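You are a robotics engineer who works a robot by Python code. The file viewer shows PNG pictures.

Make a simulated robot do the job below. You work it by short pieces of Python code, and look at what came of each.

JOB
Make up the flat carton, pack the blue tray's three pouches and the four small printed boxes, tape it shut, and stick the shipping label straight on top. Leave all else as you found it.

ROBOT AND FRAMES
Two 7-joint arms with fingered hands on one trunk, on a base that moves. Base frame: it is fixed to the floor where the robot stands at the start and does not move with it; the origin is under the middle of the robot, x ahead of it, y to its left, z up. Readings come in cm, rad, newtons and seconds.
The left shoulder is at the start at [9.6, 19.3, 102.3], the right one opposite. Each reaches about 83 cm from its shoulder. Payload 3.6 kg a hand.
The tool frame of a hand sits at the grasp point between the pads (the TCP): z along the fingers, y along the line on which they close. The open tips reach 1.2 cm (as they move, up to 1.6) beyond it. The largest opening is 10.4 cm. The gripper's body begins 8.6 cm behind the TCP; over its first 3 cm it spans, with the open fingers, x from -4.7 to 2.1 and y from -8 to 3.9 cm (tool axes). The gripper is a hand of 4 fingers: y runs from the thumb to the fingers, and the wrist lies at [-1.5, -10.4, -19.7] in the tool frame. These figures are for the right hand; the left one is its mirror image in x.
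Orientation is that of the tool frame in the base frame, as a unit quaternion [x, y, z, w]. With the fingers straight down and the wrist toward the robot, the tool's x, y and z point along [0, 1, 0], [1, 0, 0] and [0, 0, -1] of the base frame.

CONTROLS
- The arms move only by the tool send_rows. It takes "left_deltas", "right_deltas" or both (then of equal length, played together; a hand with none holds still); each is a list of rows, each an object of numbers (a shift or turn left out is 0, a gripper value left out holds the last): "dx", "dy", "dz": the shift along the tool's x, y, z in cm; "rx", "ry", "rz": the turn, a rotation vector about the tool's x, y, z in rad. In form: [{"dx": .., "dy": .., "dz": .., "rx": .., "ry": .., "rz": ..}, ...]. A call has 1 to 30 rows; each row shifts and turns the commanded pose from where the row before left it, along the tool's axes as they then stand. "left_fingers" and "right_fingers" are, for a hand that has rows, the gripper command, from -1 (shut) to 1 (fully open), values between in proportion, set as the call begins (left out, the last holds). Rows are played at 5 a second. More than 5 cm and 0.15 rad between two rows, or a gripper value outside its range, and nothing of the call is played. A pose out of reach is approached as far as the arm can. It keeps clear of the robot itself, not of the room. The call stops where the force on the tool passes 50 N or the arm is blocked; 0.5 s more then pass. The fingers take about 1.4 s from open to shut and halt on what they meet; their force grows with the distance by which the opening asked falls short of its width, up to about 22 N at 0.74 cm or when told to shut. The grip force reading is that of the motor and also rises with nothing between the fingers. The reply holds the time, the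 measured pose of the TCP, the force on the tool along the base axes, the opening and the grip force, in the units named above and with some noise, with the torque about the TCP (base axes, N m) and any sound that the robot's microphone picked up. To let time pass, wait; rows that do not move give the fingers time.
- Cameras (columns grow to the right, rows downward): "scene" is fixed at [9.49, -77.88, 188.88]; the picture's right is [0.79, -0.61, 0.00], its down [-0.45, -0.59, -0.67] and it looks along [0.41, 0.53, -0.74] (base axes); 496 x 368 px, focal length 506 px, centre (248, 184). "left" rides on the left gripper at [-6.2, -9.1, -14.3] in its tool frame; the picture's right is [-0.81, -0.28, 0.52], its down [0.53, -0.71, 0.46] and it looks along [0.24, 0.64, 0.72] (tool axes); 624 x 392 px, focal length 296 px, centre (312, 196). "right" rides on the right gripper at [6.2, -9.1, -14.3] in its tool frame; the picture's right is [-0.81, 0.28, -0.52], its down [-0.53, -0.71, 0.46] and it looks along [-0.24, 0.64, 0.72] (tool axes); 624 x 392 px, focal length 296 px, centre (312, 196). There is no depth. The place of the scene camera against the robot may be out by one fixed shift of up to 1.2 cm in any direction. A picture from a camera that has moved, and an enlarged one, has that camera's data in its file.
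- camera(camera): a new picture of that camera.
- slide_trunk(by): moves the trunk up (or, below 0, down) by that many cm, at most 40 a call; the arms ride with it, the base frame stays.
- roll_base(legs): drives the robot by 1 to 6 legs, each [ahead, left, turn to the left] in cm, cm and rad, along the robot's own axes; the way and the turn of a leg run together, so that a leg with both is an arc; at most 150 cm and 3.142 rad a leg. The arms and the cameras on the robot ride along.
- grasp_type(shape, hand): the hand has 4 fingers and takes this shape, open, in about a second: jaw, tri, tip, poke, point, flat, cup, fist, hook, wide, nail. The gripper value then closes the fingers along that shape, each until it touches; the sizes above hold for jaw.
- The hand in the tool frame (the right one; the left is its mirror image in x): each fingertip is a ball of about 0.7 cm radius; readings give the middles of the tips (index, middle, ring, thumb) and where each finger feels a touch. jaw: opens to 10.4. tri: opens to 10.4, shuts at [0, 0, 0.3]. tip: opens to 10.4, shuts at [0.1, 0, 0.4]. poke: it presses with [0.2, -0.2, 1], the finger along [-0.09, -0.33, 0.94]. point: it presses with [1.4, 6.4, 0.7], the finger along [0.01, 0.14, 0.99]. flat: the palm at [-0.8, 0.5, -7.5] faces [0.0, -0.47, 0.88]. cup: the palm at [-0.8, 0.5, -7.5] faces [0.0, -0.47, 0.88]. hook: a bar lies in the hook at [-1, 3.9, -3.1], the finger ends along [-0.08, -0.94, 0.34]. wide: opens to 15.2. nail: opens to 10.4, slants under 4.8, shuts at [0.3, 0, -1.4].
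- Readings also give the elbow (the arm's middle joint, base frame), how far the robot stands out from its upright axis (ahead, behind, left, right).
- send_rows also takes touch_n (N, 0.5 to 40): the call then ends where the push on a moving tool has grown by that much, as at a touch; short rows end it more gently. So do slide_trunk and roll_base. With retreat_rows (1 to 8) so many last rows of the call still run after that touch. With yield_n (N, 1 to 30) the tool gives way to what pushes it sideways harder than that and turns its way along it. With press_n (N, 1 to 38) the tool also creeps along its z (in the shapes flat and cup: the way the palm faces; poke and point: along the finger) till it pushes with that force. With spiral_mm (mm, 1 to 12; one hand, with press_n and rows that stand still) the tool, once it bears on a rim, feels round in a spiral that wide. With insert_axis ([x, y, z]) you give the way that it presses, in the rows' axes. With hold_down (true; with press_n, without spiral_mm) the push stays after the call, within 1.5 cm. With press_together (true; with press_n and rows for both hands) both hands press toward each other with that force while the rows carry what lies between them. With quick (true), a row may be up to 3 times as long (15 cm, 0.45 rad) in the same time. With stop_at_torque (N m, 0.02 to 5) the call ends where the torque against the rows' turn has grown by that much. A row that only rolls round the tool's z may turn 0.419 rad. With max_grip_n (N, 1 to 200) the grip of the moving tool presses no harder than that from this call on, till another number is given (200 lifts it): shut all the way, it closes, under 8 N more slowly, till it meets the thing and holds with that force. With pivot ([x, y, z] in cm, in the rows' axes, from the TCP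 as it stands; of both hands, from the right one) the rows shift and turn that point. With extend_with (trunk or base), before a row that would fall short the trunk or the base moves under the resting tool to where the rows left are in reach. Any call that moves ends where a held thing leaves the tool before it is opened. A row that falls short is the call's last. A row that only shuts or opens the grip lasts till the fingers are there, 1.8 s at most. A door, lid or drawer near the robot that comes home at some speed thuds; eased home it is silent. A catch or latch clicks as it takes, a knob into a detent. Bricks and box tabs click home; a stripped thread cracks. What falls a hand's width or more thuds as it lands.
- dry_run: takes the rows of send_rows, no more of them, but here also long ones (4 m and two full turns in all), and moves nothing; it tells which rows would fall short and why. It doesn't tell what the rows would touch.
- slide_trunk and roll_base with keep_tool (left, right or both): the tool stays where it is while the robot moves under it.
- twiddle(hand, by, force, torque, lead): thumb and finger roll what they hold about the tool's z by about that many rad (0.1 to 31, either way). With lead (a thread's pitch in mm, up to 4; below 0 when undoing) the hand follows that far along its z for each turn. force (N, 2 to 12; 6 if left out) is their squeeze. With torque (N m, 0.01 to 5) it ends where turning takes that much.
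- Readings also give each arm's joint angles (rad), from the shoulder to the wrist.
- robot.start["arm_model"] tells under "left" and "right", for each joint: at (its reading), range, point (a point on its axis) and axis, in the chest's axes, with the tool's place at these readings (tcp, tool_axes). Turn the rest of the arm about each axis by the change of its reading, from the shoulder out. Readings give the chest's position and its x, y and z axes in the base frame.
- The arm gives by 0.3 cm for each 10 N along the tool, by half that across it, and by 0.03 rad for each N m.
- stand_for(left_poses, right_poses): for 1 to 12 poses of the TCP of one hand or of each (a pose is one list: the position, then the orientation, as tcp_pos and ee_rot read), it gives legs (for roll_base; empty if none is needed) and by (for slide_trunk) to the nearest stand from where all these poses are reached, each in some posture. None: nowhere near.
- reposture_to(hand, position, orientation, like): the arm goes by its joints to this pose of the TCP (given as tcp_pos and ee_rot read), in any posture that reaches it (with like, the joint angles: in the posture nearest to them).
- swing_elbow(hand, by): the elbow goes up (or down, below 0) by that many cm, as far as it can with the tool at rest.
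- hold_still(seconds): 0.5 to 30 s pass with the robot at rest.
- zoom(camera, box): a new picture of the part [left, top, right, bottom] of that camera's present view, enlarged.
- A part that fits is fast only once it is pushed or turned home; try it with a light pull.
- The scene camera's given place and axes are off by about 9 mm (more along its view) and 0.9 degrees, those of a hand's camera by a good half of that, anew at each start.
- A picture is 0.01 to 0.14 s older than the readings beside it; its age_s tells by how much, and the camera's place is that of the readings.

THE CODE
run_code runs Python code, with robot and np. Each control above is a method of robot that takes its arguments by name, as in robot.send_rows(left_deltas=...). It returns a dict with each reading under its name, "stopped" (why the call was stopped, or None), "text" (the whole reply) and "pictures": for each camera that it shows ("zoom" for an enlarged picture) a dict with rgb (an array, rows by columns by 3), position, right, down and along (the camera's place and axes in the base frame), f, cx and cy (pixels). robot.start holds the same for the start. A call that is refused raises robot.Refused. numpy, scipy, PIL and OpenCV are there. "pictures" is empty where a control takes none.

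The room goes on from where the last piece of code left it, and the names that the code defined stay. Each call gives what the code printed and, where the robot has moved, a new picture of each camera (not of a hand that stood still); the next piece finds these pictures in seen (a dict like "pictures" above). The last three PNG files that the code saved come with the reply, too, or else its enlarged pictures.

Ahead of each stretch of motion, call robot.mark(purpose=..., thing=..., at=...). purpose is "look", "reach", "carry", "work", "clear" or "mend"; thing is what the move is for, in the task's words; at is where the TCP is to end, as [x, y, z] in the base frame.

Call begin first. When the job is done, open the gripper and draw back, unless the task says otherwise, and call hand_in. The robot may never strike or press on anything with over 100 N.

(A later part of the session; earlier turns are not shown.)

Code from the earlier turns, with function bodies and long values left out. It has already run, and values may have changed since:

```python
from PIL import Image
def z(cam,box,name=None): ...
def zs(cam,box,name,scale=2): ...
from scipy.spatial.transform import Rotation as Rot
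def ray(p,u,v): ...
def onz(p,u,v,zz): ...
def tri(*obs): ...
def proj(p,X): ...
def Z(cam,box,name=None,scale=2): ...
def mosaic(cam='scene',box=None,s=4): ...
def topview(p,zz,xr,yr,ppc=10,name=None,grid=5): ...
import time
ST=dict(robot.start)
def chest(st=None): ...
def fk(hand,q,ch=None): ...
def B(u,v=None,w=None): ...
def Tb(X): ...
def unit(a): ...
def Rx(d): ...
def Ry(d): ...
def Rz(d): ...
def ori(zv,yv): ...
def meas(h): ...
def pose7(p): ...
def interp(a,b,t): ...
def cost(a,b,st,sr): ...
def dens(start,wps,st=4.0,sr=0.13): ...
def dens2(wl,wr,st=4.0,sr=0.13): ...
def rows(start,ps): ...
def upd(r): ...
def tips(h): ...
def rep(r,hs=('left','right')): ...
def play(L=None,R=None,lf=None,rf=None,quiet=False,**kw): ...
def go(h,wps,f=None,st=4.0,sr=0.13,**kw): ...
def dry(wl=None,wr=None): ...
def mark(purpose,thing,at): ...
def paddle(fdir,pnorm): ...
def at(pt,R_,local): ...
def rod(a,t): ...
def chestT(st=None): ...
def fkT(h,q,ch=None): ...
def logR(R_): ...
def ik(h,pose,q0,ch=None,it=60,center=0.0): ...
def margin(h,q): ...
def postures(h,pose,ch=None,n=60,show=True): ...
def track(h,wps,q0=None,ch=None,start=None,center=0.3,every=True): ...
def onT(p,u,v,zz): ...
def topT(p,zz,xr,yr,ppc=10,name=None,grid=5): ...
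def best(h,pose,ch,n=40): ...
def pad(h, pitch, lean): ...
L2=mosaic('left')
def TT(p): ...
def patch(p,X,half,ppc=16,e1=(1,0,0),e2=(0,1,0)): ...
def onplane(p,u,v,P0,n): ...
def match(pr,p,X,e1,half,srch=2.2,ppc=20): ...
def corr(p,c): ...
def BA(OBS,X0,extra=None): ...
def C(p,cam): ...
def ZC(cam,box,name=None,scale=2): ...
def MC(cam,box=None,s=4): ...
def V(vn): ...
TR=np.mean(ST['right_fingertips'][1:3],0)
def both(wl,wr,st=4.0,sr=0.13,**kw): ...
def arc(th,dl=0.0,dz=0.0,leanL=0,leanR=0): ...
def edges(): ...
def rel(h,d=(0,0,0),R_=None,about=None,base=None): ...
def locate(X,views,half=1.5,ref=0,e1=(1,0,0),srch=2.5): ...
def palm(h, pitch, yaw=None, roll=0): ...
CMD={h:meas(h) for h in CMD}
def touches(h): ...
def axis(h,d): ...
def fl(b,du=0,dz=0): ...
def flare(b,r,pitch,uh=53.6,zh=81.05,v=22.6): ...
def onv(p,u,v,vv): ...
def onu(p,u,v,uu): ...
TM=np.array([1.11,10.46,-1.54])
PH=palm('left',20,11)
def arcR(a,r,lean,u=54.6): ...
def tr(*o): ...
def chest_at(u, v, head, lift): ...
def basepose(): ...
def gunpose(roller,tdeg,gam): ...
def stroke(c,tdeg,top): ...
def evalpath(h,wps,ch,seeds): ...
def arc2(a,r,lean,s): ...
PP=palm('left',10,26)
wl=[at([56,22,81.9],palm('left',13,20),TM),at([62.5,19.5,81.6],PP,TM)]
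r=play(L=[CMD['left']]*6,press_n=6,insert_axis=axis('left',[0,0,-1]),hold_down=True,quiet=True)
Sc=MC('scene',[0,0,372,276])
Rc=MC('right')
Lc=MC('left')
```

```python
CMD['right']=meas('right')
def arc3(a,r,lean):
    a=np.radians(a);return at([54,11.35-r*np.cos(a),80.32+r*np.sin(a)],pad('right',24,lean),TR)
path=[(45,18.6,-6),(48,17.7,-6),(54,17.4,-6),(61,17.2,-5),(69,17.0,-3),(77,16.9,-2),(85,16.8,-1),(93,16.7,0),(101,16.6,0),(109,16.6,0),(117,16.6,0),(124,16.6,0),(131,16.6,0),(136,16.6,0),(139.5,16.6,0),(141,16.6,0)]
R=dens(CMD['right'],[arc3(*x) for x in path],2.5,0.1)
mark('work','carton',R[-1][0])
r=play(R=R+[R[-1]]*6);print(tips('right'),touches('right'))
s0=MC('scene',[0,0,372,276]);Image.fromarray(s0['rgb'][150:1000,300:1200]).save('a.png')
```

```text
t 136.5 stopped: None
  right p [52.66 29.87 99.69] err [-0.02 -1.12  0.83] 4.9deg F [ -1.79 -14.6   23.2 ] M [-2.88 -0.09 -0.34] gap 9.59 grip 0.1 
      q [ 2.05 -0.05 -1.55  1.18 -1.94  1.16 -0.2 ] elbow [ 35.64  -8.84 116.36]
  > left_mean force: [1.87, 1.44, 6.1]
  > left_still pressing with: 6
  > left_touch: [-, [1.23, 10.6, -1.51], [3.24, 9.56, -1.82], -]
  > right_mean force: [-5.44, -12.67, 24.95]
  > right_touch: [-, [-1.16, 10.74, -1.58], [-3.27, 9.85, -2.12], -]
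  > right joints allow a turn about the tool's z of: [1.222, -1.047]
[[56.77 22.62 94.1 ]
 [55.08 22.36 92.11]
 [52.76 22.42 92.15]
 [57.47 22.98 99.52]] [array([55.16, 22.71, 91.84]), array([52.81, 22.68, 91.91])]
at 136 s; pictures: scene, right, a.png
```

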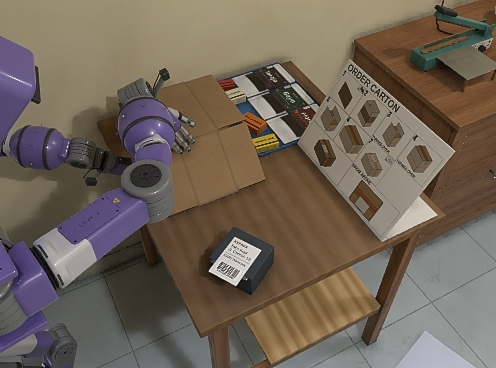

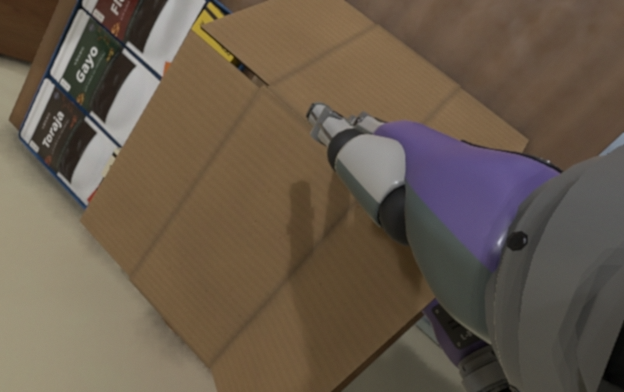

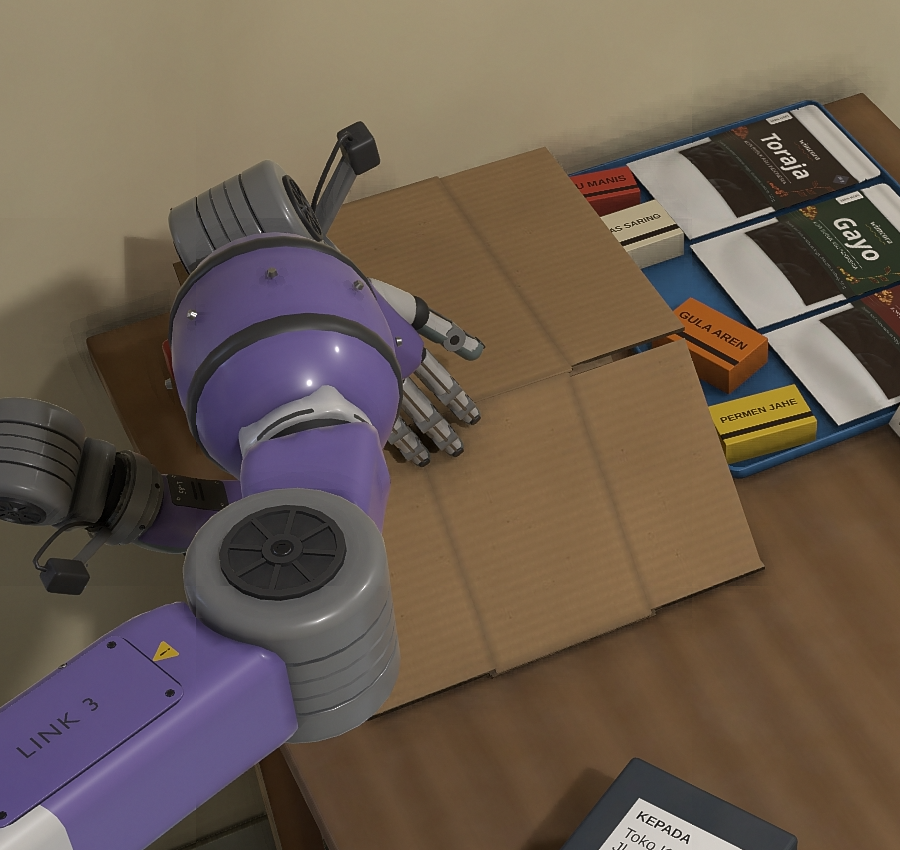

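```python
path=[(132,16.7,0),(124,16.7,0),(114,16.7,0),(104,16.7,0),(94,16.7,0),(85,16.8,0),(76,17.0,-2),(68,17.2,-3),(60,17.6,-4),(54,18.5,-5)]
R=[arc3(*x) for x in path]
mark('clear','carton',R[-1][0])
r=play(R=R+[R[-1]]*2);print(tips('right'),touches('right'))
Sc=MC('scene',[0,0,372,276]);Rc=MC('right')
Image.fromarray(Sc['rgb'][150:1000,300:1200]).save('a.png');topview(Rc,97,(34,78),(-8,40),16,'b.png');print(Rc['position'])
```

```text
t 139.4 stopped: None
  right p [ 52.75   6.49 103.82] err [ 0.07  0.   -0.11] 0.1deg F [ 0.31  0.56 -0.6 ] M [-0.05  0.   -0.01] gap 9.59 grip 0.0 
      q [ 2.02  0.78 -1.45  1.91 -1.83  1.05 -0.3 ] elbow [ 33.41 -34.11 116.19]
  > left_mean force: [0.37, 1.38, 6.33]
  > left_still pressing with: 6
  > left_touch: [-, [1.09, 10.48, -1.48], -, -]
  > right_mean force: [-0.18, -0.01, 0.05]
  > right joints allow a turn about the tool's z of: [6.283, -1.047]
[[ 56.87   0.34  97.04]
 [ 55.17   0.53  95.16]
 [ 52.84   0.99  95.19]
 [ 57.63  -0.22 102.43]] []
[ 52.09  -3.8  120.11]
at 139 s; pictures: scene, right, a.png, b.png
```

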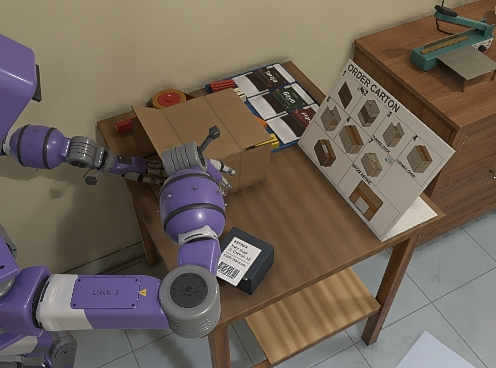

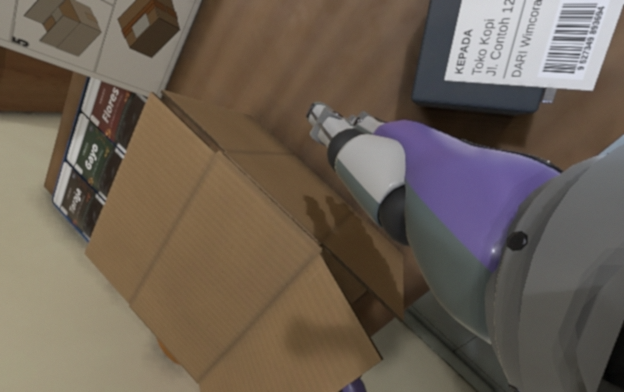

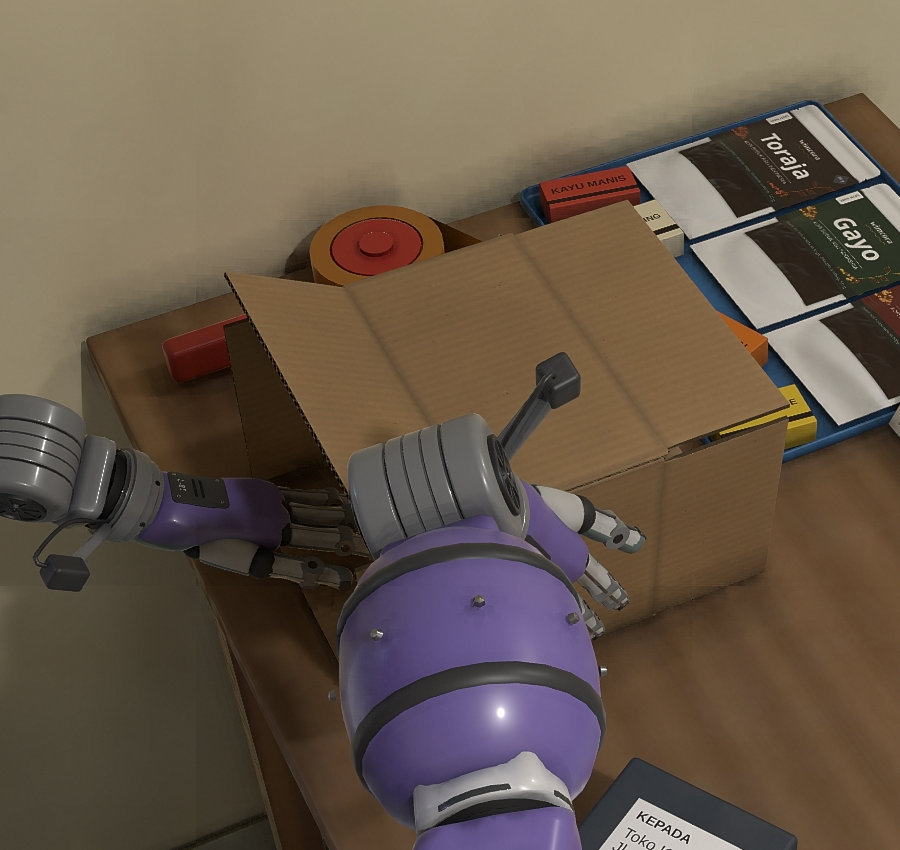

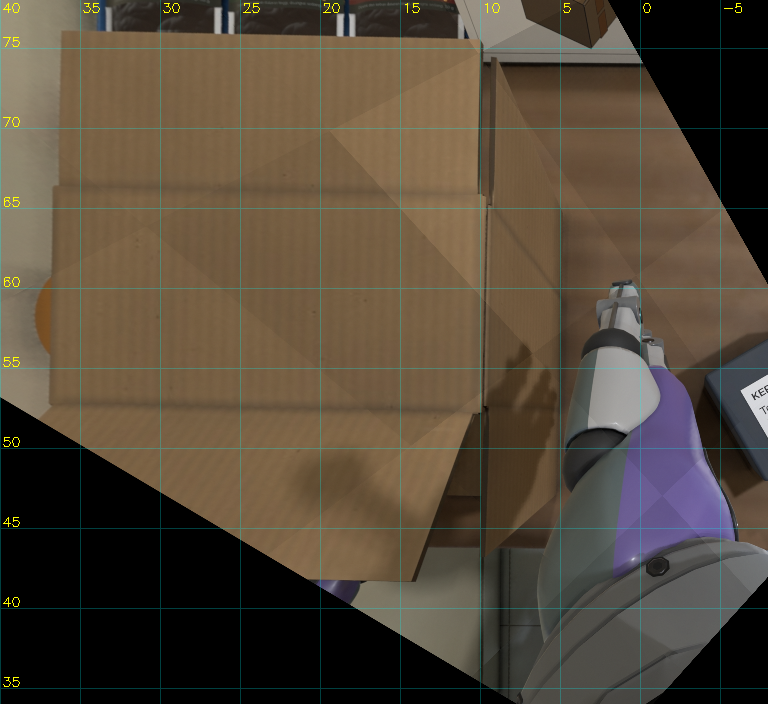

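```python
Z('scene',[0,200,200,368],'a.png')
print('feet (base at u=7.2-0.2 when L2 was taken)',[onz(V('L2'),u*4,v*4,5) for u,v in[(165,300),(200,320)]])
Image.fromarray(L2['rgb'][1100:,500:1200]).save('b.png')
GRIPR=np.array([-20.1,-3.6,-0.5])
def gunR(roller,tdeg,gam,G=None):
    t=np.array([np.cos(np.radians(tdeg)),np.sin(np.radians(tdeg)),0]);w=np.array([0,0,1.]);g=np.radians(gam)
    a=np.cos(g)*t+np.sin(g)*w;b=-np.sin(g)*t+np.cos(g)*w
    return at(roller,np.column_stack([a,b,np.cross(a,b)]),GRIPR if G is None else G)
def strokeR(c,tdeg,top):
    t=np.array([np.cos(np.radians(tdeg)),np.sin(np.radians(tdeg)),0]);c=np.array([c[0],c[1],top])
    return [gunR(c+s*t+[0,0,h],tdeg,g) for s,h,g in[(-14,-5,85),(-13,1.2,80),(0,1.2,75),(13,1.2,50),(14,-6.5,45),(14,-6.5,65)]]
PICK=(np.array([51.7,50.85,82.3]),ori([0,0,-1],[0,1,0]))
seedsR=[[1.8,0.7,-1.2,1.8,1.2,-1.2,1.5],[2,0.7,-1.4,1.8,-1.8,1.1,-1.0],[1.5,0.8,-1.0,2,-1,0.8,1.0],[2,0.2,-1.5,1.0,1.3,-1,0],[2,0.2,-1.5,1.0,-1.8,1,2.8],[1.2,0.6,-0.5,2,0.3,-1,2.3]]
def fmt(r): return 'none' if r is None else 'm%.2f v%.0f z%.0f %s'%(r[0],r[1],r[2],r[3])
for bp in((12,6,15),(14,10,15),(16,8,10),(12,8,25),(18,12,10)):
    ch=chest_at(*bp,15);print(bp,'pick',fmt(evalpath('right',[(PICK[0]+[0,0,12],PICK[1]),PICK],ch,seedsR)))
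    for c,td in(((63,10),180),((63,12),160),((62,14),200)):
        print('    ',c,td,[fmt(evalpath('right',strokeR(c,td,top),ch,seedsR)) for top in(101.8,92.8)])
```

```text
feet (base at u=7.2-0.2 when L2 was taken) [array([ 4.53, 13.36,  5.  ]), array([ 6.99, -1.66,  5.  ])]
(12, 6, 15) pick none
     (63, 10) 180 ['none', 'none']
     (63, 12) 160 ['none', 'none']
     (62, 14) 200 ['none', 'none']
(14, 10, 15) pick m0.09 v40 z105 [ 2.08 -0.27 -1.68  1.09  1.6  -0.83  0.06]
     (63, 10) 180 ['none', 'none']
     (63, 12) 160 ['none', 'none']
     (62, 14) 200 ['none', 'none']
(16, 8, 10) pick none
     (63, 10) 180 ['none', 'none']
     (63, 12) 160 ['none', 'none']
     (62, 14) 200 ['none', 'none']
(12, 8, 25) pick m0.27 v40 z105 [ 2.04 -0.08 -1.63  1.14  1.51 -0.87  0.1 ]
     (63, 10) 180 ['none', 'none']
     (63, 12) 160 ['none', 'none']
     (62, 14) 200 ['none', 'none']
(18, 12, 10) pick m0.07 v40 z104 [ 2.08 -0.32 -1.68  1.24  1.5  -0.83  0.21]
     (63, 10) 180 ['none', 'none']
     (63, 12) 160 ['none', 'none']
     (62, 14) 200 ['none', 'none']
at 139 s; pictures: a.png, b.png
```

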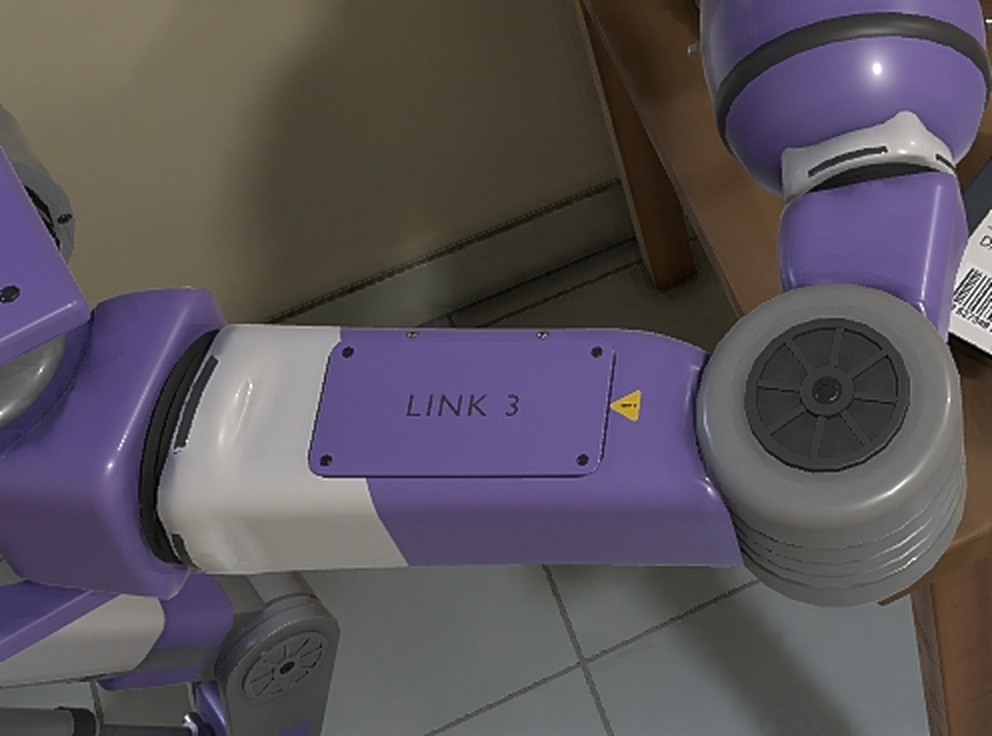

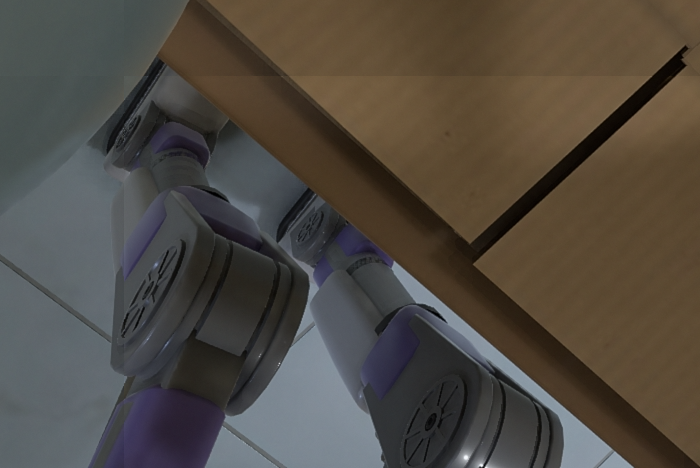

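```python
import itertools
t0=time.time()
for td in(180,160,140,120):
    for bp in((-4,0,10),(2,2,10),(0,10,10),(8,12,10)):
        out=[fmt(evalpath('right',strokeR((57,10),td,top),chest_at(*bp,15),seedsR[:4]+seedsR[5:])) for top in(101.8,92.8)]
        if out!=['none','none']:print(td,bp,out)
print(time.time()-t0)
```

```text
180 (-4, 0, 10) ['none', 'm0.04 v-9 z88 [ 1.54  0.21 -0.49  0.79  1.94 -0.58  0.16]']
160 (-4, 0, 10) ['m0.05 v3 z86 [ 1.5   0.45 -0.63  1.4   0.6  -0.44  1.75]', 'm0.15 v3 z85 [ 1.3   0.37 -0.51  1.33  0.7  -0.3   1.46]']
160 (2, 2, 10) ['none', 'm0.00 v3 z85 [ 1.18  0.55 -0.57  1.66  0.32 -0.37  1.97]']
140 (-4, 0, 10) ['m0.27 v16 z90 [ 1.35  0.46 -0.56  1.73 -0.07 -0.83  2.26]', 'm0.32 v16 z88 [ 1.13  0.38 -0.47  1.67 -0.26 -0.63  2.27]']
140 (2, 2, 10) ['m0.18 v16 z88 [ 1.25  0.61 -0.57  2.01 -0.07 -0.97  2.34]', 'm0.22 v16 z86 [ 0.99  0.52 -0.48  1.95 -0.28 -0.76  2.36]']
140 (0, 10, 10) ['m0.00 v16 z86 [ 1.19  0.81 -0.46  1.96  0.1  -0.78  2.33]', 'm0.08 v16 z85 [ 0.88  0.09  0.17  1.89  0.38 -0.7   1.23]']
120 (-4, 0, 10) ['m0.02 v28 z95 [ 1.35  0.48 -0.7   1.93 -0.4  -1.32  2.47]', 'm0.02 v28 z91 [ 1.12  0.44 -0.67  1.87 -0.62 -1.16  2.58]']
120 (2, 2, 10) ['m0.01 v28 z94 [ 1.29  0.6  -0.72  2.2  -0.38 -1.48  2.48]', 'm0.07 v28 z89 [ 1.03  0.57 -0.71  2.13 -0.61 -1.3   2.6 ]']
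120 (0, 10, 10) ['m0.19 v28 z90 [ 1.21  0.85 -0.58  2.19 -0.22 -1.29  2.57]', 'm0.23 v28 z88 [ 0.93  0.78 -0.54  2.12 -0.48 -1.13  2.68]']
12.461687088012695
at 139 s; pictures: none, as the robot has not moved
```

```python
TMR=np.array([-1.05,10.42,-1.54]);TMs={'left':TM,'right':TMR}
def side(h,P,half,pitch,yaw=0,toe=14):
    # flat hand on a side wall: P centre of the squeeze axis, pitch of the fingers below level, yaw of the whole about the vertical
    s=1 if h=='left' else -1
    R0=Rz(-s*toe)@paddle([1,0,0],[0,-s,0]);Q=Rz(yaw)@Ry(pitch)
    return at(np.array(P)+Q@np.array([0,s*half,0]),Q@R0,TMs[h])
def plan(h):
    return [side(h,[54,22.8,89.2],16,-5),side(h,[54,22.8,89.2],13.3,-5),side(h,[54,20,99],13.3,20,5),side(h,[54,16,103.5],13.3,50,20),side(h,[54,9,103.5],13.3,68,45),side(h,[57,12,100],13.3,68,45)]
c0=chestT()
for fw in(4,7):
    ch=(c0[0]+Tb([fw,0,0]),c0[1]);sh=Tb([fw,0,0]);print('fwd',fw)
    for h in('left','right'):
        w=plan(h);pre=[(w[0][0]-sh,w[0][1])]
        if h=='left':pre=[at([41,27,83.5],PH,TM),at([41,37,88],interp((0,PH),w[0],0.6)[1],TM)]+pre
        q=track(h,pre,start=meas(h));track(h,w[1:],q0=q,ch=ch)
```

```text
fwd 4
   left [ 0.46  1.33 -0.61  2.31  0.35 -0.66  0.94] err 0.000 m 0.20 elbow [ -3.49  49.2  107.65] wrist [18.28 32.54 98.35]
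   left [ 0.3   1.51 -0.56  1.77  0.29  0.61  1.79] err 0.001 m 0.25 elbow [ -4.02  50.34 113.2 ] wrist [17.26 50.16 93.58]
   left [ 0.93  1.15 -1.05  1.34  0.37  0.94  2.21] err 0.000 m 0.79 elbow [  2.45  47.79 103.97] wrist [25.47 50.67 86.66]
   left [ 0.96  1.16 -1.12  1.43  0.45  0.87  2.12] err 0.000 m 0.88 elbow [  6.44  48.58 104.26] wrist [29.42 48.64 86.66]
   left [ 2.69  1.51 -2.57  2.06  0.15  0.23  3.  ] err 0.003 m 0.00 elbow [  2.47  51.4  117.06] wrist [ 28.5   43.7  107.01]
   left [ 1.92  1.38 -1.22  2.26  1.5  -0.83  2.44] err 0.077 m 0.00 elbow [  6.8   51.23 116.71] wrist [ 29.96  34.75 122.18]
   left [ 1.31  0.38 -0.3   2.4   0.89 -2.01  3.  ] err 0.102 m 0.00 elbow [24.45 34.68 98.91] wrist [ 29.39  22.23 124.57]
   left [ 1.25  0.43 -0.3   2.32  0.84 -1.96  2.96] err 0.032 m 0.00 elbow [22.96 35.69 98.09] wrist [ 31.94  23.48 122.75]
   right [ 0.26  0.18 -0.43  1.97 -2.32  0.06 -2.39] err 0.024 m 0.00 elbow [  2.13 -23.48  86.2 ] wrist [25.52 -6.42 86.6 ]
   right [ 0.27  0.09 -0.45  1.93 -2.36  0.08 -2.42] err 0.000 m 0.49 elbow [  5.97 -19.96  85.89] wrist [29.47 -3.05 86.6 ]
   right [ 0.6   0.11 -0.31  2.4  -2.75  1.17 -1.45] err 0.001 m 0.10 elbow [ 16.4  -19.37  86.32] wrist [ 33.02  -7.79 107.01]
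   right [ 1.54  0.79 -0.71  1.96 -1.65  1.2  -1.04] err 0.001 m 0.14 elbow [ 34.34 -34.87 107.3 ] wrist [ 47.62 -13.83 122.11]
   right [ 2.1   0.56 -1.27  0.92 -0.98  1.66 -1.84] err 0.000 m 0.35 elbow [ 39.69 -27.16 118.91] wrist [ 65.44 -16.11 126.2 ]
   right [ 2.1   0.37 -1.37  0.59 -0.96  1.65 -2.01] err 0.000 m 0.35 elbow [ 40.92 -21.24 118.78] wrist [ 68.44 -13.11 122.7 ]
fwd 7
   left [ 0.46  1.33 -0.61  2.31  0.35 -0.66  0.94] err 0.000 m 0.20 elbow [ -3.49  49.2  107.65] wrist [18.28 32.54 98.35]
   left [ 0.3   1.51 -0.56  1.77  0.29  0.61  1.79] err 0.001 m 0.25 elbow [ -4.02  50.34 113.2 ] wrist [17.26 50.16 93.58]
   left [ 0.79  1.21 -0.96  1.44  0.4   0.93  2.15] err 0.000 m 0.82 elbow [  0.07  48.32 104.84] wrist [22.52 50.17 86.66]
   left [ 0.81  1.22 -1.02  1.53  0.47  0.87  2.06] err 0.000 m 0.94 elbow [  7.05  49.56 105.  ] wrist [29.42 48.64 86.66]
   left [ 0.61  1.68 -0.54  2.16  0.45  0.24  2.69] err 0.001 m 0.31 elbow [  3.34  51.71 118.99] wrist [ 28.47  43.69 107.07]
   left [ 0.37  2.01  0.13  2.37  1.67 -0.34  2.47] err 0.001 m 0.14 elbow [  6.04  49.08 129.96] wrist [ 29.97  34.76 122.18]
   left [-1.15  1.99  2.03  2.33  1.55 -1.16  3.  ] err 0.326 m 0.00 elbow [ 16.67  50.16 117.14] wrist [ 32.79  27.97 126.39]
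   left [-1.15  1.97  1.89  2.28  1.45 -1.08  3.  ] err 0.285 m 0.00 elbow [ 16.27  50.3  116.8 ] wrist [ 34.91  29.12 123.26]
   right [ 0.17  0.19 -0.45  2.04 -2.32  0.04 -2.41] err 0.078 m 0.00 elbow [ -0.46 -24.48  86.81] wrist [22.57 -6.92 86.6 ]
   right [ 0.18  0.1  -0.47  2.   -2.37  0.06 -2.45] err 0.000 m 0.50 elbow [  6.29 -20.41  86.41] wrist [29.47 -3.05 86.6 ]
   right [ 0.51  0.08 -0.31  2.5  -2.79  1.21 -1.49] err 0.001 m 0.01 elbow [ 16.33 -18.28  85.8 ] wrist [ 33.02  -7.79 107.01]
   right [ 1.49  0.83 -0.66  2.08 -1.67  1.21 -0.97] err 0.001 m 0.03 elbow [ 36.19 -35.58 106.77] wrist [ 47.62 -13.83 122.11]
   right [ 2.06  0.67 -1.23  1.15 -0.98  1.61 -1.73] err 0.000 m 0.40 elbow [ 41.45 -30.01 117.87] wrist [ 65.45 -16.11 126.2 ]
   right [ 2.07  0.53 -1.35  0.94 -0.96  1.56 -1.86] err 0.000 m 0.43 elbow [ 42.93 -25.87 117.73] wrist [ 68.44 -13.11 122.7 ]
at 139 s; pictures: none, as the robot has not moved
```

```python
print('TL tip L',onv(Sc,225+300,272+150,34.2),'hinge L',onz(Sc,345+300,286+150,98.4),'TL tip R',onv(Rc,382*4,358*4,9.6),'hinge R',onz(Rc,320*4,252*4,98.4))
print('far',onz(Sc,630+300,200+150,98.4),onz(Sc,790+300,404+150,98.4),onz(Sc,765+300,573+150,80.1))
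def flapR(beta): b=np.radians(beta);return ori([np.cos(b),0,-np.sin(b)],[np.sin(b),0,np.cos(b)])
P0=np.array([47.3,21.7,101.2])
pre=(P0-flapR(30)[:,2]*6,flapR(30))
o=postures('right',pre,n=50)
```

```text
TL tip L [ 44.86  34.2  102.74] hinge L [52.81 34.24 98.4 ] TL tip R [ 44.42   9.6  102.8 ] hinge R [52.21  9.49 98.4 ]
far [74.64 33.46 98.4 ] [73.94  9.08 98.4 ] [73.75 11.22 80.1 ]
   [ 0.8  -0.35 -1.06  1.76 -1.4  -1.3   0.95] m 0.05 elbow [13.5  -3.93 90.28] wrist [ 19.79  20.2  105.01]
   [ 1.33 -0.17 -1.42  1.76 -0.94 -1.85  1.17] m 0.16 elbow [27.02 -6.71 97.05] wrist [ 19.8   20.18 105.02]
   [ 0.71 -0.4  -1.    1.75  1.67  1.2  -2.21] m 0.00 elbow [10.96 -3.04 90.18] wrist [ 19.8   20.2  105.01]
   [ 1.25 -0.19 -1.36  1.75  2.12  1.77 -2.02] m 0.22 elbow [25.27 -6.57 95.42] wrist [ 19.8   20.2  105.01]
at 139 s; pictures: none, as the robot has not moved
```

```python
def tip_pose(rho,yaw,pivot,psi,mis=0,lift=0):
    # carton tipped by rho about its far bottom edge (pivot), yawed; pinch fixed on the raised flap
    Q=Rz(yaw)@Ry(rho);rel0=P0-np.array([73.9,23.6,80.0])
    Rf=flapR(30);Rh=Rot.from_rotvec(Rf[:,1]*np.radians(psi)).as_matrix()@Rf
    return (np.array(pivot)+Q@rel0+[0,0,lift],Rz(yaw)@Ry(rho-mis)@Rh)
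def fin(c,yaw): d=Rz(yaw)@[1,0,0];return np.array([c[0],c[1],80])-d*9.2+Rz(yaw)@[0,1,0]*1
for psi in(0,-20,-35):
    print('psi',psi)
    a=tip_pose(0,0,[73.9,23.6,80],psi);pre=(a[0]-a[1][:,2]*6,a[1])
    q=track('left',[at([40,27,84],PH,TM),pre,a,tip_pose(40,0,[58,22,80],psi,0,1.5)],start=meas('left'),every=False);print('  ',q)
    for bp in((9,1,10),(9,1,22)):
        ch=chest_at(*bp,15)
        track('left',[tip_pose(45,50,fin((57,11),50),psi,0,1.5),tip_pose(90,50,fin((57,11),50),psi,12)],q0=q,ch=ch)
```

```text
psi 0
   [ 1.88  0.71 -0.9   1.99  0.83 -1.54  0.85]
   left [ 2.87 -0.14 -1.69  1.74  1.74 -1.95  2.38] err 0.000 m 0.05 elbow [ 35.26  17.77 138.3 ] wrist [ 38.41 -10.22 131.65]
   left [ 2.37  0.4  -1.67  1.35  1.51 -1.68  1.61] err 0.000 m 0.11 elbow [ 39.33  35.63 125.37] wrist [ 61.78  17.64 128.58]
   left [ 2.85 -0.32 -1.58  1.59  1.64 -1.93  2.26] err 0.000 m 0.07 elbow [ 32.22  17.58 136.83] wrist [ 38.41 -10.22 131.65]
   left [ 2.33  0.06 -1.62  1.07  1.49 -1.64  1.47] err 0.000 m 0.13 elbow [ 36.97  32.08 124.89] wrist [ 61.78  17.64 128.58]
psi -20
   [ 1.83  0.88 -0.9   1.95  1.11 -1.16  0.89]
   left [ 2.81 -0.01 -1.6   2.04  1.53 -1.89  2.69] err 0.000 m 0.11 elbow [ 36.07  22.19 137.71] wrist [ 33.6   -5.61 130.  ]
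   left [ 2.23  0.63 -1.48  1.67  1.33 -1.53  1.9 ] err 0.000 m 0.16 elbow [ 36.24  41.59 121.45] wrist [ 56.35  21.51 126.96]
   left [ 2.77 -0.17 -1.51  1.92  1.42 -1.86  2.58] err 0.000 m 0.15 elbow [ 32.98  22.64 136.3 ] wrist [ 33.6  -5.6 130. ]
   left [ 2.22  0.31 -1.47  1.45  1.33 -1.48  1.79] err 0.000 m 0.20 elbow [ 34.04  39.2  121.72] wrist [ 56.35  21.51 126.96]
psi -35
   [ 2.    1.04 -1.21  1.88  1.43 -0.74  0.85]
   left [ 2.71  0.06 -1.55  2.24  1.3  -1.93  2.91] err 0.001 m 0.08 elbow [ 37.62  24.63 135.58] wrist [ 30.69  -2.25 127.38]
   left [ 2.05  0.76 -1.3   1.87  1.14 -1.43  2.08] err 0.001 m 0.12 elbow [ 33.82  44.57 116.97] wrist [ 52.45  23.69 124.37]
   left [ 2.64 -0.1  -1.48  2.13  1.18 -1.9   2.78] err 0.001 m 0.11 elbow [ 34.6   25.74 133.64] wrist [ 30.69  -2.25 127.38]
   left [ 2.05  0.44 -1.3   1.67  1.13 -1.39  1.99] err 0.000 m 0.17 elbow [ 31.86  42.62 116.92] wrist [ 52.45  23.69 124.37]
at 139 s; pictures: none, as the robot has not moved
```

```python
CMD['left']=meas('left');CMD['right']=meas('right')
a=tip_pose(0,0,[73.9,23.6,80],-20);pre=(a[0]-a[1][:,2]*6,a[1])
mark('reach','carton flap',pre[0])
go('left',[rel('left',[-1.5,0,2.2])],st=3,quiet=True);CMD['left']=meas('left')
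wl=[at([41,26,85],PH,TM),at([38.5,25,99],interp((0,PH),pre,0.45)[1],TM),pre]
r=dry(wl)
if 'fall short' not in r['text']:
    go('left',wl)
    r=upd(robot.grasp_type(shape='jaw',hand='left'))
tR=(np.array([47,-20,111.]),ori([0,0.15,-1],[0.94,0.34,0]))
q0=np.array(ST['right_joint angles']);qR,e,pts=ik('right',tR,[1.8,0.9,-1.0,2.0,1.2,-1.3,1.0]);print(qR,e,pts[3])
for t in np.linspace(0,1,7):
    P,R_,pts,_=fkT('right',q0+(qR-q0)*t);print(P+R_@TR,'wrist',pts[5],'elbow',pts[3])
```

```text
left hand would fall short: row 2, 3 (row 2: joint 4 at its end (1 is at the shoulder); short by 3.5 cm and 0.14 rad; another posture of the arm reaches the last pose; with extend_with the robot looks for a place from which the rows are in reach)
left fingertips at the last pose, as now bent (base frame): [[48.3, 15.8, 113.7], [50.4, 17.2, 113.3], [50.5, 19.6, 113.0], [43.5, 14.8, 111.7]]
[ 1.84  1.35 -0.86  2.08  1.51 -1.36  0.59] 0.00012071168396975548 [ 19.88 -46.59 116.77]
[54.03  0.52 95.23] wrist [ 43.78  -7.35 119.  ] elbow [ 33.09 -34.11 116.19]
[ 45.63  10.22 104.08] wrist [ 43.86 -10.98 120.8 ] elbow [ 31.44 -36.67 115.89]
[ 45.18  12.27 120.55] wrist [ 43.51 -14.66 122.59] elbow [ 29.54 -39.08 115.74]
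[ 52.78   5.2  133.27] wrist [ 42.71 -18.28 124.36] elbow [ 27.41 -41.3  115.74]
[ 61.97  -6.17 134.42] wrist [ 41.46 -21.75 126.15] elbow [ 25.07 -43.32 115.91]
[ 64.81 -15.12 125.14] wrist [ 39.77 -24.96 127.95] elbow [ 22.55 -45.09 116.25]
[ 57.28 -18.88 113.4 ] wrist [ 37.67 -27.8  129.77] elbow [ 19.88 -46.59 116.77]
at 140 s; pictures: scene, left
```

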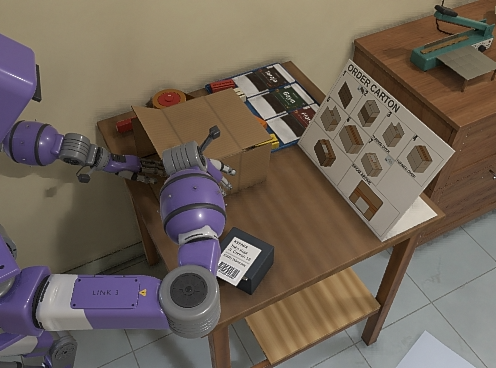

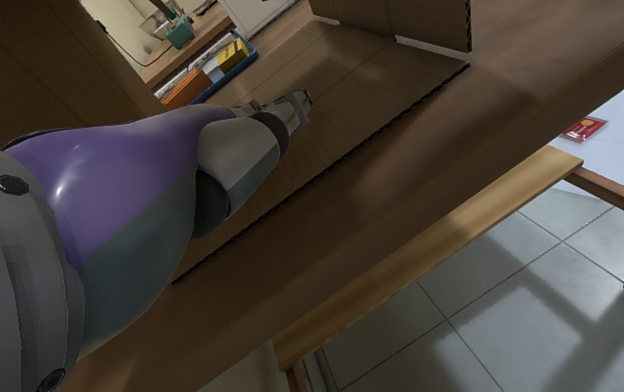

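```python
wl=[at([42,25,85.5],palm('left',16,22),TM),at([41.5,24,98],palm('left',-5,32),TM),at([42,23,106],palm('left',-22,28),TM),pre]
r=dry(wl)
w0=at([52,-22,104],pad('right',24,0),TR);wr=[interp(CMD['right'],w0,t) for t in(0.3,0.7,0.9,1)]
r2=dry(None,wr)
if 'fall short' not in r['text']+r2['text']:
    both(wl,wr)
    r=upd(robot.grasp_type(shape='jaw',hand='left'))
    q0=np.array(ST['right_joint angles']);qR,e,pts=ik('right',tR,[1.8,0.9,-1.0,2.0,1.2,-1.3,1.0]);print(qR,e,pts[3])
    for t in np.linspace(0,1,7):
        P,R_,pts,_=fkT('right',q0+(qR-q0)*t);print(P+R_@TR,'wrist',pts[5],'elbow',pts[3])
```

```text
every row is in reach
left fingertips at the last pose, as now bent (base frame): [[48.3, 15.8, 113.7], [50.4, 17.2, 113.3], [50.5, 19.6, 113.0], [43.5, 14.8, 111.7]]
every row is in reach
right fingertips at the last pose, as now bent (base frame): [[50.5, -30.7, 105.8], [48.8, -30.5, 103.8], [46.6, -29.7, 103.9], [51.2, -31.0, 111.2]]
t 143.7 stopped: None
  left p [ 42.72  23.93 103.97] err [ 0.3   0.18 -0.05] 0.4deg F [ 0.02 -0.1   0.5 ] M [ 0.01  0.   -0.02] gap 0.02 grip 0.1 
      q [ 0.39  0.95 -0.13  2.35 -0.2  -0.27  1.28] elbow [-3.6  44.54 98.42]
  right p [ 50.8  -15.09 112.06] err [ 0.12  0.17 -0.03] 0.1deg F [ 0.08  0.72 -0.9 ] M [-0.02  0.01 -0.01] gap 9.59 grip 0.2 
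      q [ 2.11  1.3  -1.25  1.94 -1.4   1.31 -0.84] elbow [ 21.44 -45.69 118.36]
  > left joints allow a turn about the tool's z of: [4.538, -0.698]
  > right joints allow a turn about the tool's z of: [4.538, -1.222]
[ 1.83  1.35 -0.86  2.08  1.51 -1.36  0.59] 0.00012343634024266931 [ 19.87 -46.61 116.81]
[ 52.11 -21.9  103.92] wrist [ 41.93 -27.69 128.31] elbow [ 21.51 -45.69 118.42]
[ 48.02  -7.   112.44] wrist [ 41.27 -27.67 128.53] elbow [ 21.28 -45.84 118.09]
[ 46.8   -1.39 127.15] wrist [ 40.58 -27.67 128.77] elbow [ 21.03 -45.99 117.79]
[ 51.69  -5.26 138.47] wrist [ 39.88 -27.69 129.02] elbow [ 20.76 -46.14 117.51]
[ 59.76 -12.92 138.68] wrist [ 39.16 -27.72 129.26] elbow [ 20.48 -46.3  117.25]
[ 63.59 -17.98 127.76] wrist [ 38.42 -27.76 129.52] elbow [ 20.18 -46.45 117.02]
[ 57.27 -18.88 113.4 ] wrist [ 37.67 -27.8  129.77] elbow [ 19.87 -46.61 116.81]
at 145 s; pictures: scene, right, left
```

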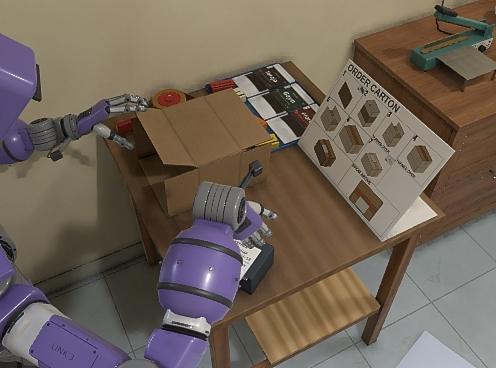

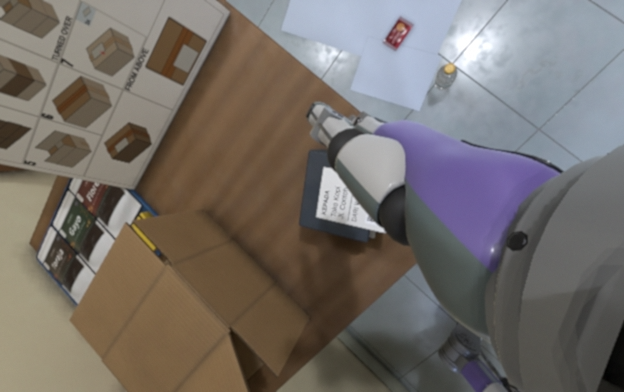

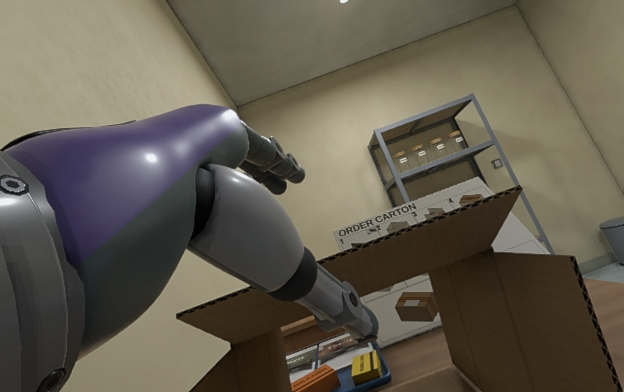

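```python
Sc=MC('scene',[0,0,372,276]);Lc=MC('left');Rc=MC('right')
print(tri((Sc,525,422),(Lc,176*4,315*4)),tri((Lc,521*4,187*4),(Rc,232*4,392*4)),onv(Lc,521*4,187*4,9.6))
mark('reach','carton flap',tR[0])
p7=pose7(tR)
r=upd(robot.reposture_to(hand='right',position=p7[:3],orientation=p7[3:],like=[float(x) for x in qR]));CMD['right']=tR;rep(r,['right'])
r=upd(robot.grasp_type(shape='jaw',hand='right'))
CMD['left']=meas('left')
a=tip_pose(0,0,[73.9,23.6,80],-20);a=(a[0]+a[1][:,2]*0.5,a[1])
mark('reach','carton flap',a[0])
go('left',[a],f=-0.4,st=1.2,quiet=True)
r=play(L=[a],lf=-1,max_grip_n=15);print(tips('left'),touches('left'))
```

```text
(array([ 44.84,  34.04, 102.82]), [0.04, 0.04]) (array([ 46.77,   8.82, 103.28]), [0.96, 0.96]) [ 44.42   9.6  102.7 ]
t 148.7 stopped: None
  right p [ 46.86 -20.07 111.06] err [-0.14 -0.07  0.06] 0.2deg F [ 0.17 -0.38  0.8 ] M [-0.02  0.01 -0.01] gap 9.59 grip 0.2 
      q [ 1.83  1.35 -0.86  2.08  1.51 -1.36  0.6 ] elbow [ 20.01 -46.4  116.86]
t 153.8 stopped: None
  left p [ 47.51  21.44 100.79] err [-0.2  -0.09 -0.18] 0.2deg F [-0.82 -0.54  1.3 ] M [ 0.06 -0.01 -0.07] gap 0.02 grip 15.2 
      q [ 0.59  0.79 -0.35  2.17 -0.25 -0.26  1.19] elbow [ 1.05 41.48 94.66]
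  > left_mean force: [-0.27, -0.16, 0.26]
  > left_touch: [[-0.59, -0.04, 0.39], [1.08, 0.13, 0.52], [2.79, 0.18, 0.11], [-0.05, -0.28, 0.26]]
  > right_mean force: [-0.08, -0.09, 0.08]
  > left joints allow a turn about the tool's z of: [4.712, -2.269]
[[ 47.84  20.78 101.17]
 [ 48.4   22.31 100.91]
 [ 48.71  23.87 100.84]
 [ 47.28  21.28  99.92]] [array([ 47.63,  20.76, 100.67]), array([ 48.32,  22.28, 100.48]), array([ 48.52,  24.03, 100.42]), array([ 47.57,  21.31, 100.43])]
at 154 s; pictures: scene, right, left, 994_zoom.png, 995_zoom.png, 996_zoom.png
```

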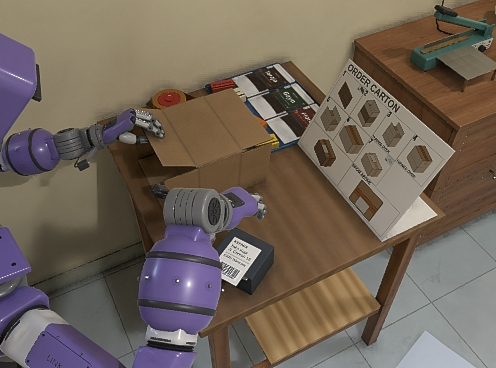

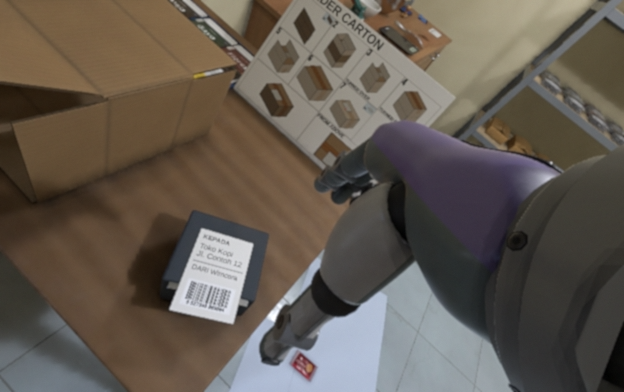

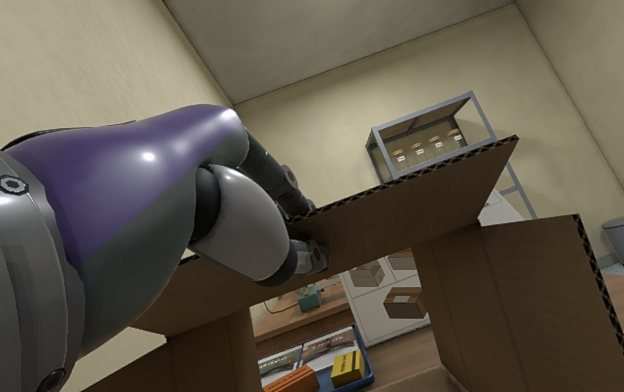

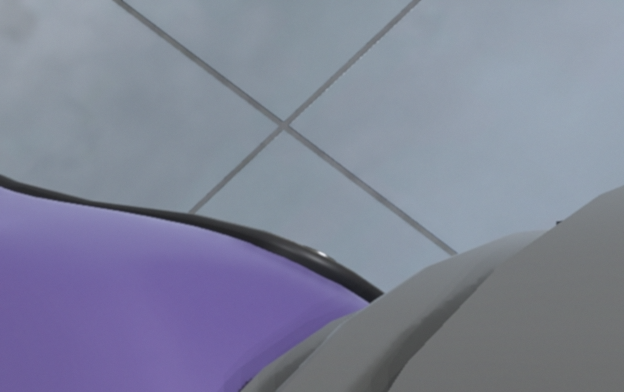

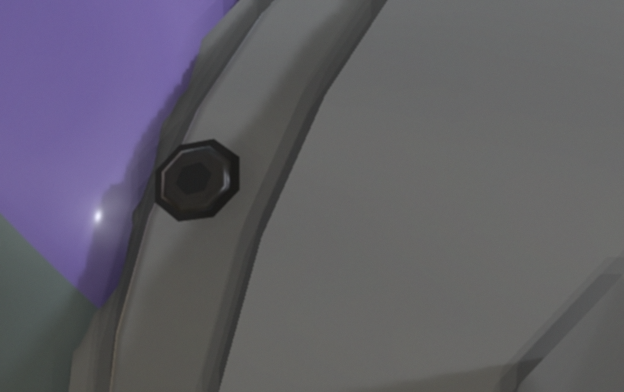

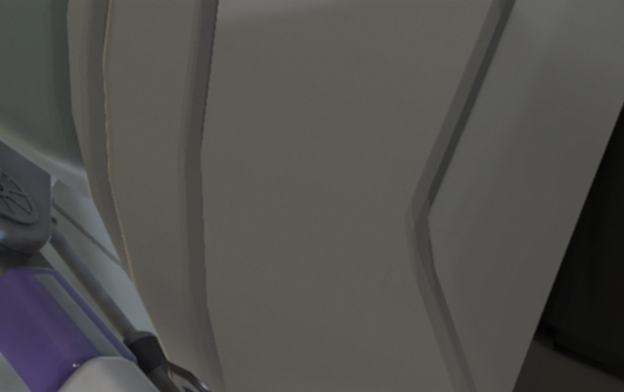

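```python
def blank(): Image.new('RGB',(8,8)).save('x.png')
P0=CMD['left'][0].copy()
ps=[tip_pose(r_,0,[pu,pv,80],-20,0,lf) for r_,pu,pv,lf in[(8,71,23.6,0),(16,68,23.2,0),(24,65,22.5,0.2),(32,62,21.5,0.5),(40,59,20.5,1.2),(46,57,20,2.5)]]
dry(ps)
mark('carry','carton',ps[-1][0])
go('left',ps,st=1.8,sr=0.07)
Z('scene',[90,40,300,260],'a.png');
```

```text
every row is in reach
left fingertips at the last pose, as now bent (base frame): [[56.4, 8.1, 116.0], [56.9, 9.4, 115.4], [57.3, 11.1, 115.1], [55.3, 8.7, 115.5]]
t 159.6 stopped: None
  left p [ 53.81  17.89 115.92] err [-0.08 -0.03  0.01] 0.2deg F [-0.61 -0.   -2.2 ] M [-0.   -0.03 -0.03] gap 0.02 grip 14.7 
      q [ 1.86  0.69 -0.83  1.77  1.11 -1.33  0.83] elbow [ 22.01  41.43 113.89]
  > left_touch: [[-0.69, 0.32, 0.43], [0.9, 0.06, 0.38], [2.59, -0.23, -0.01], [0.02, -0.15, 0.34]]
  > left joints allow a turn about the tool's z of: [2.094, -2.269]
at 160 s; pictures: scene, left, a.png
```

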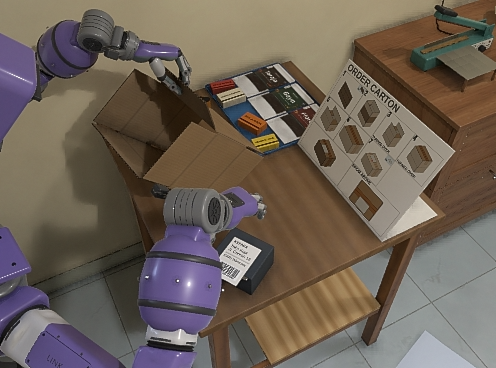

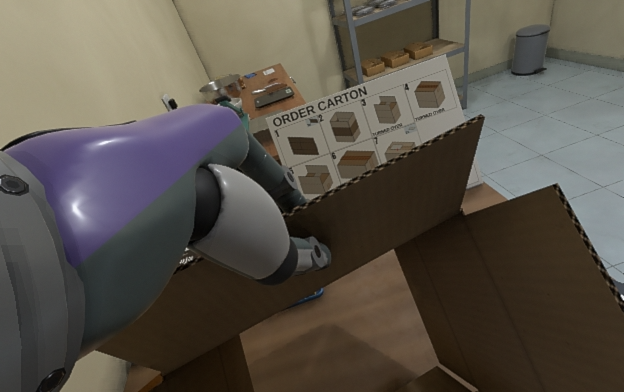

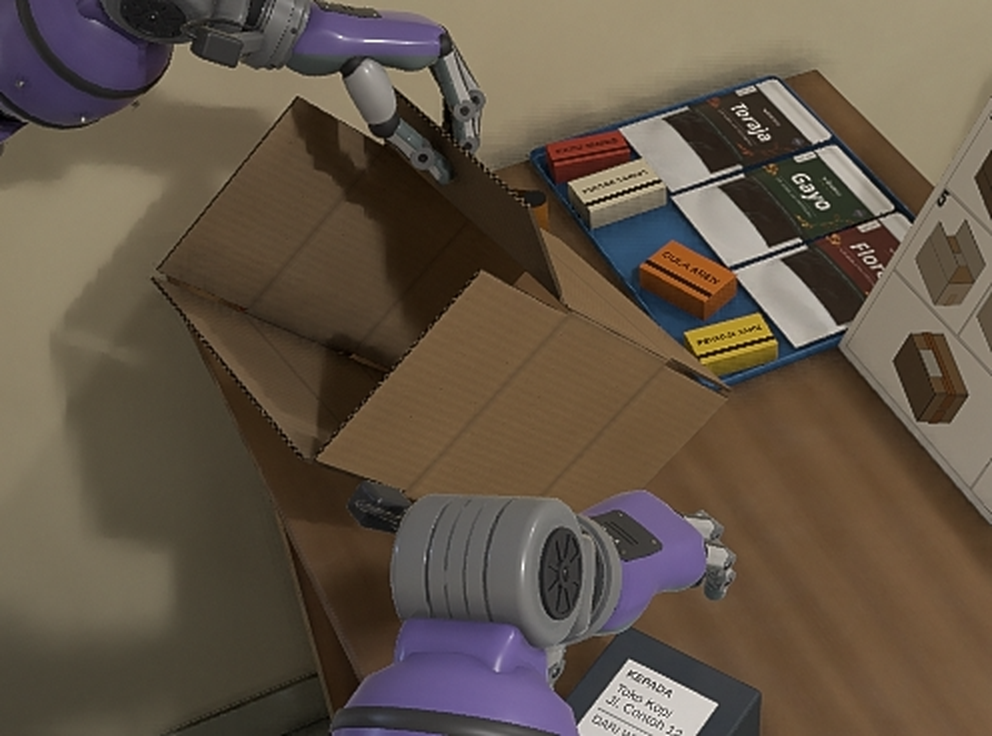

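```python
print(CMD['left'], meas('left'))
print(basepose())
print(P0)
p=robot.camera(camera='scene')
from PIL import Image
Image.fromarray(p['pictures']['scene']['rgb']).resize((992,736),Image.LANCZOS).save('s.png')
```

```text
(array([ 53.89,  17.93, 115.91]), array([[ 0.08,  0.97,  0.23],
       [ 0.94,  0.  , -0.34],
       [-0.33,  0.24, -0.91]])) (array([ 53.81,  17.89, 115.92]), array([[ 0.08,  0.97,  0.23],
       [ 0.94,  0.  , -0.34],
       [-0.33,  0.24, -0.91]]))
(np.float64(-4.181706226917058), np.float64(-0.9405493244711339), np.float64(9.657295779513081))
[ 47.71  21.53 100.97]
at 162 s; pictures: s.png
```

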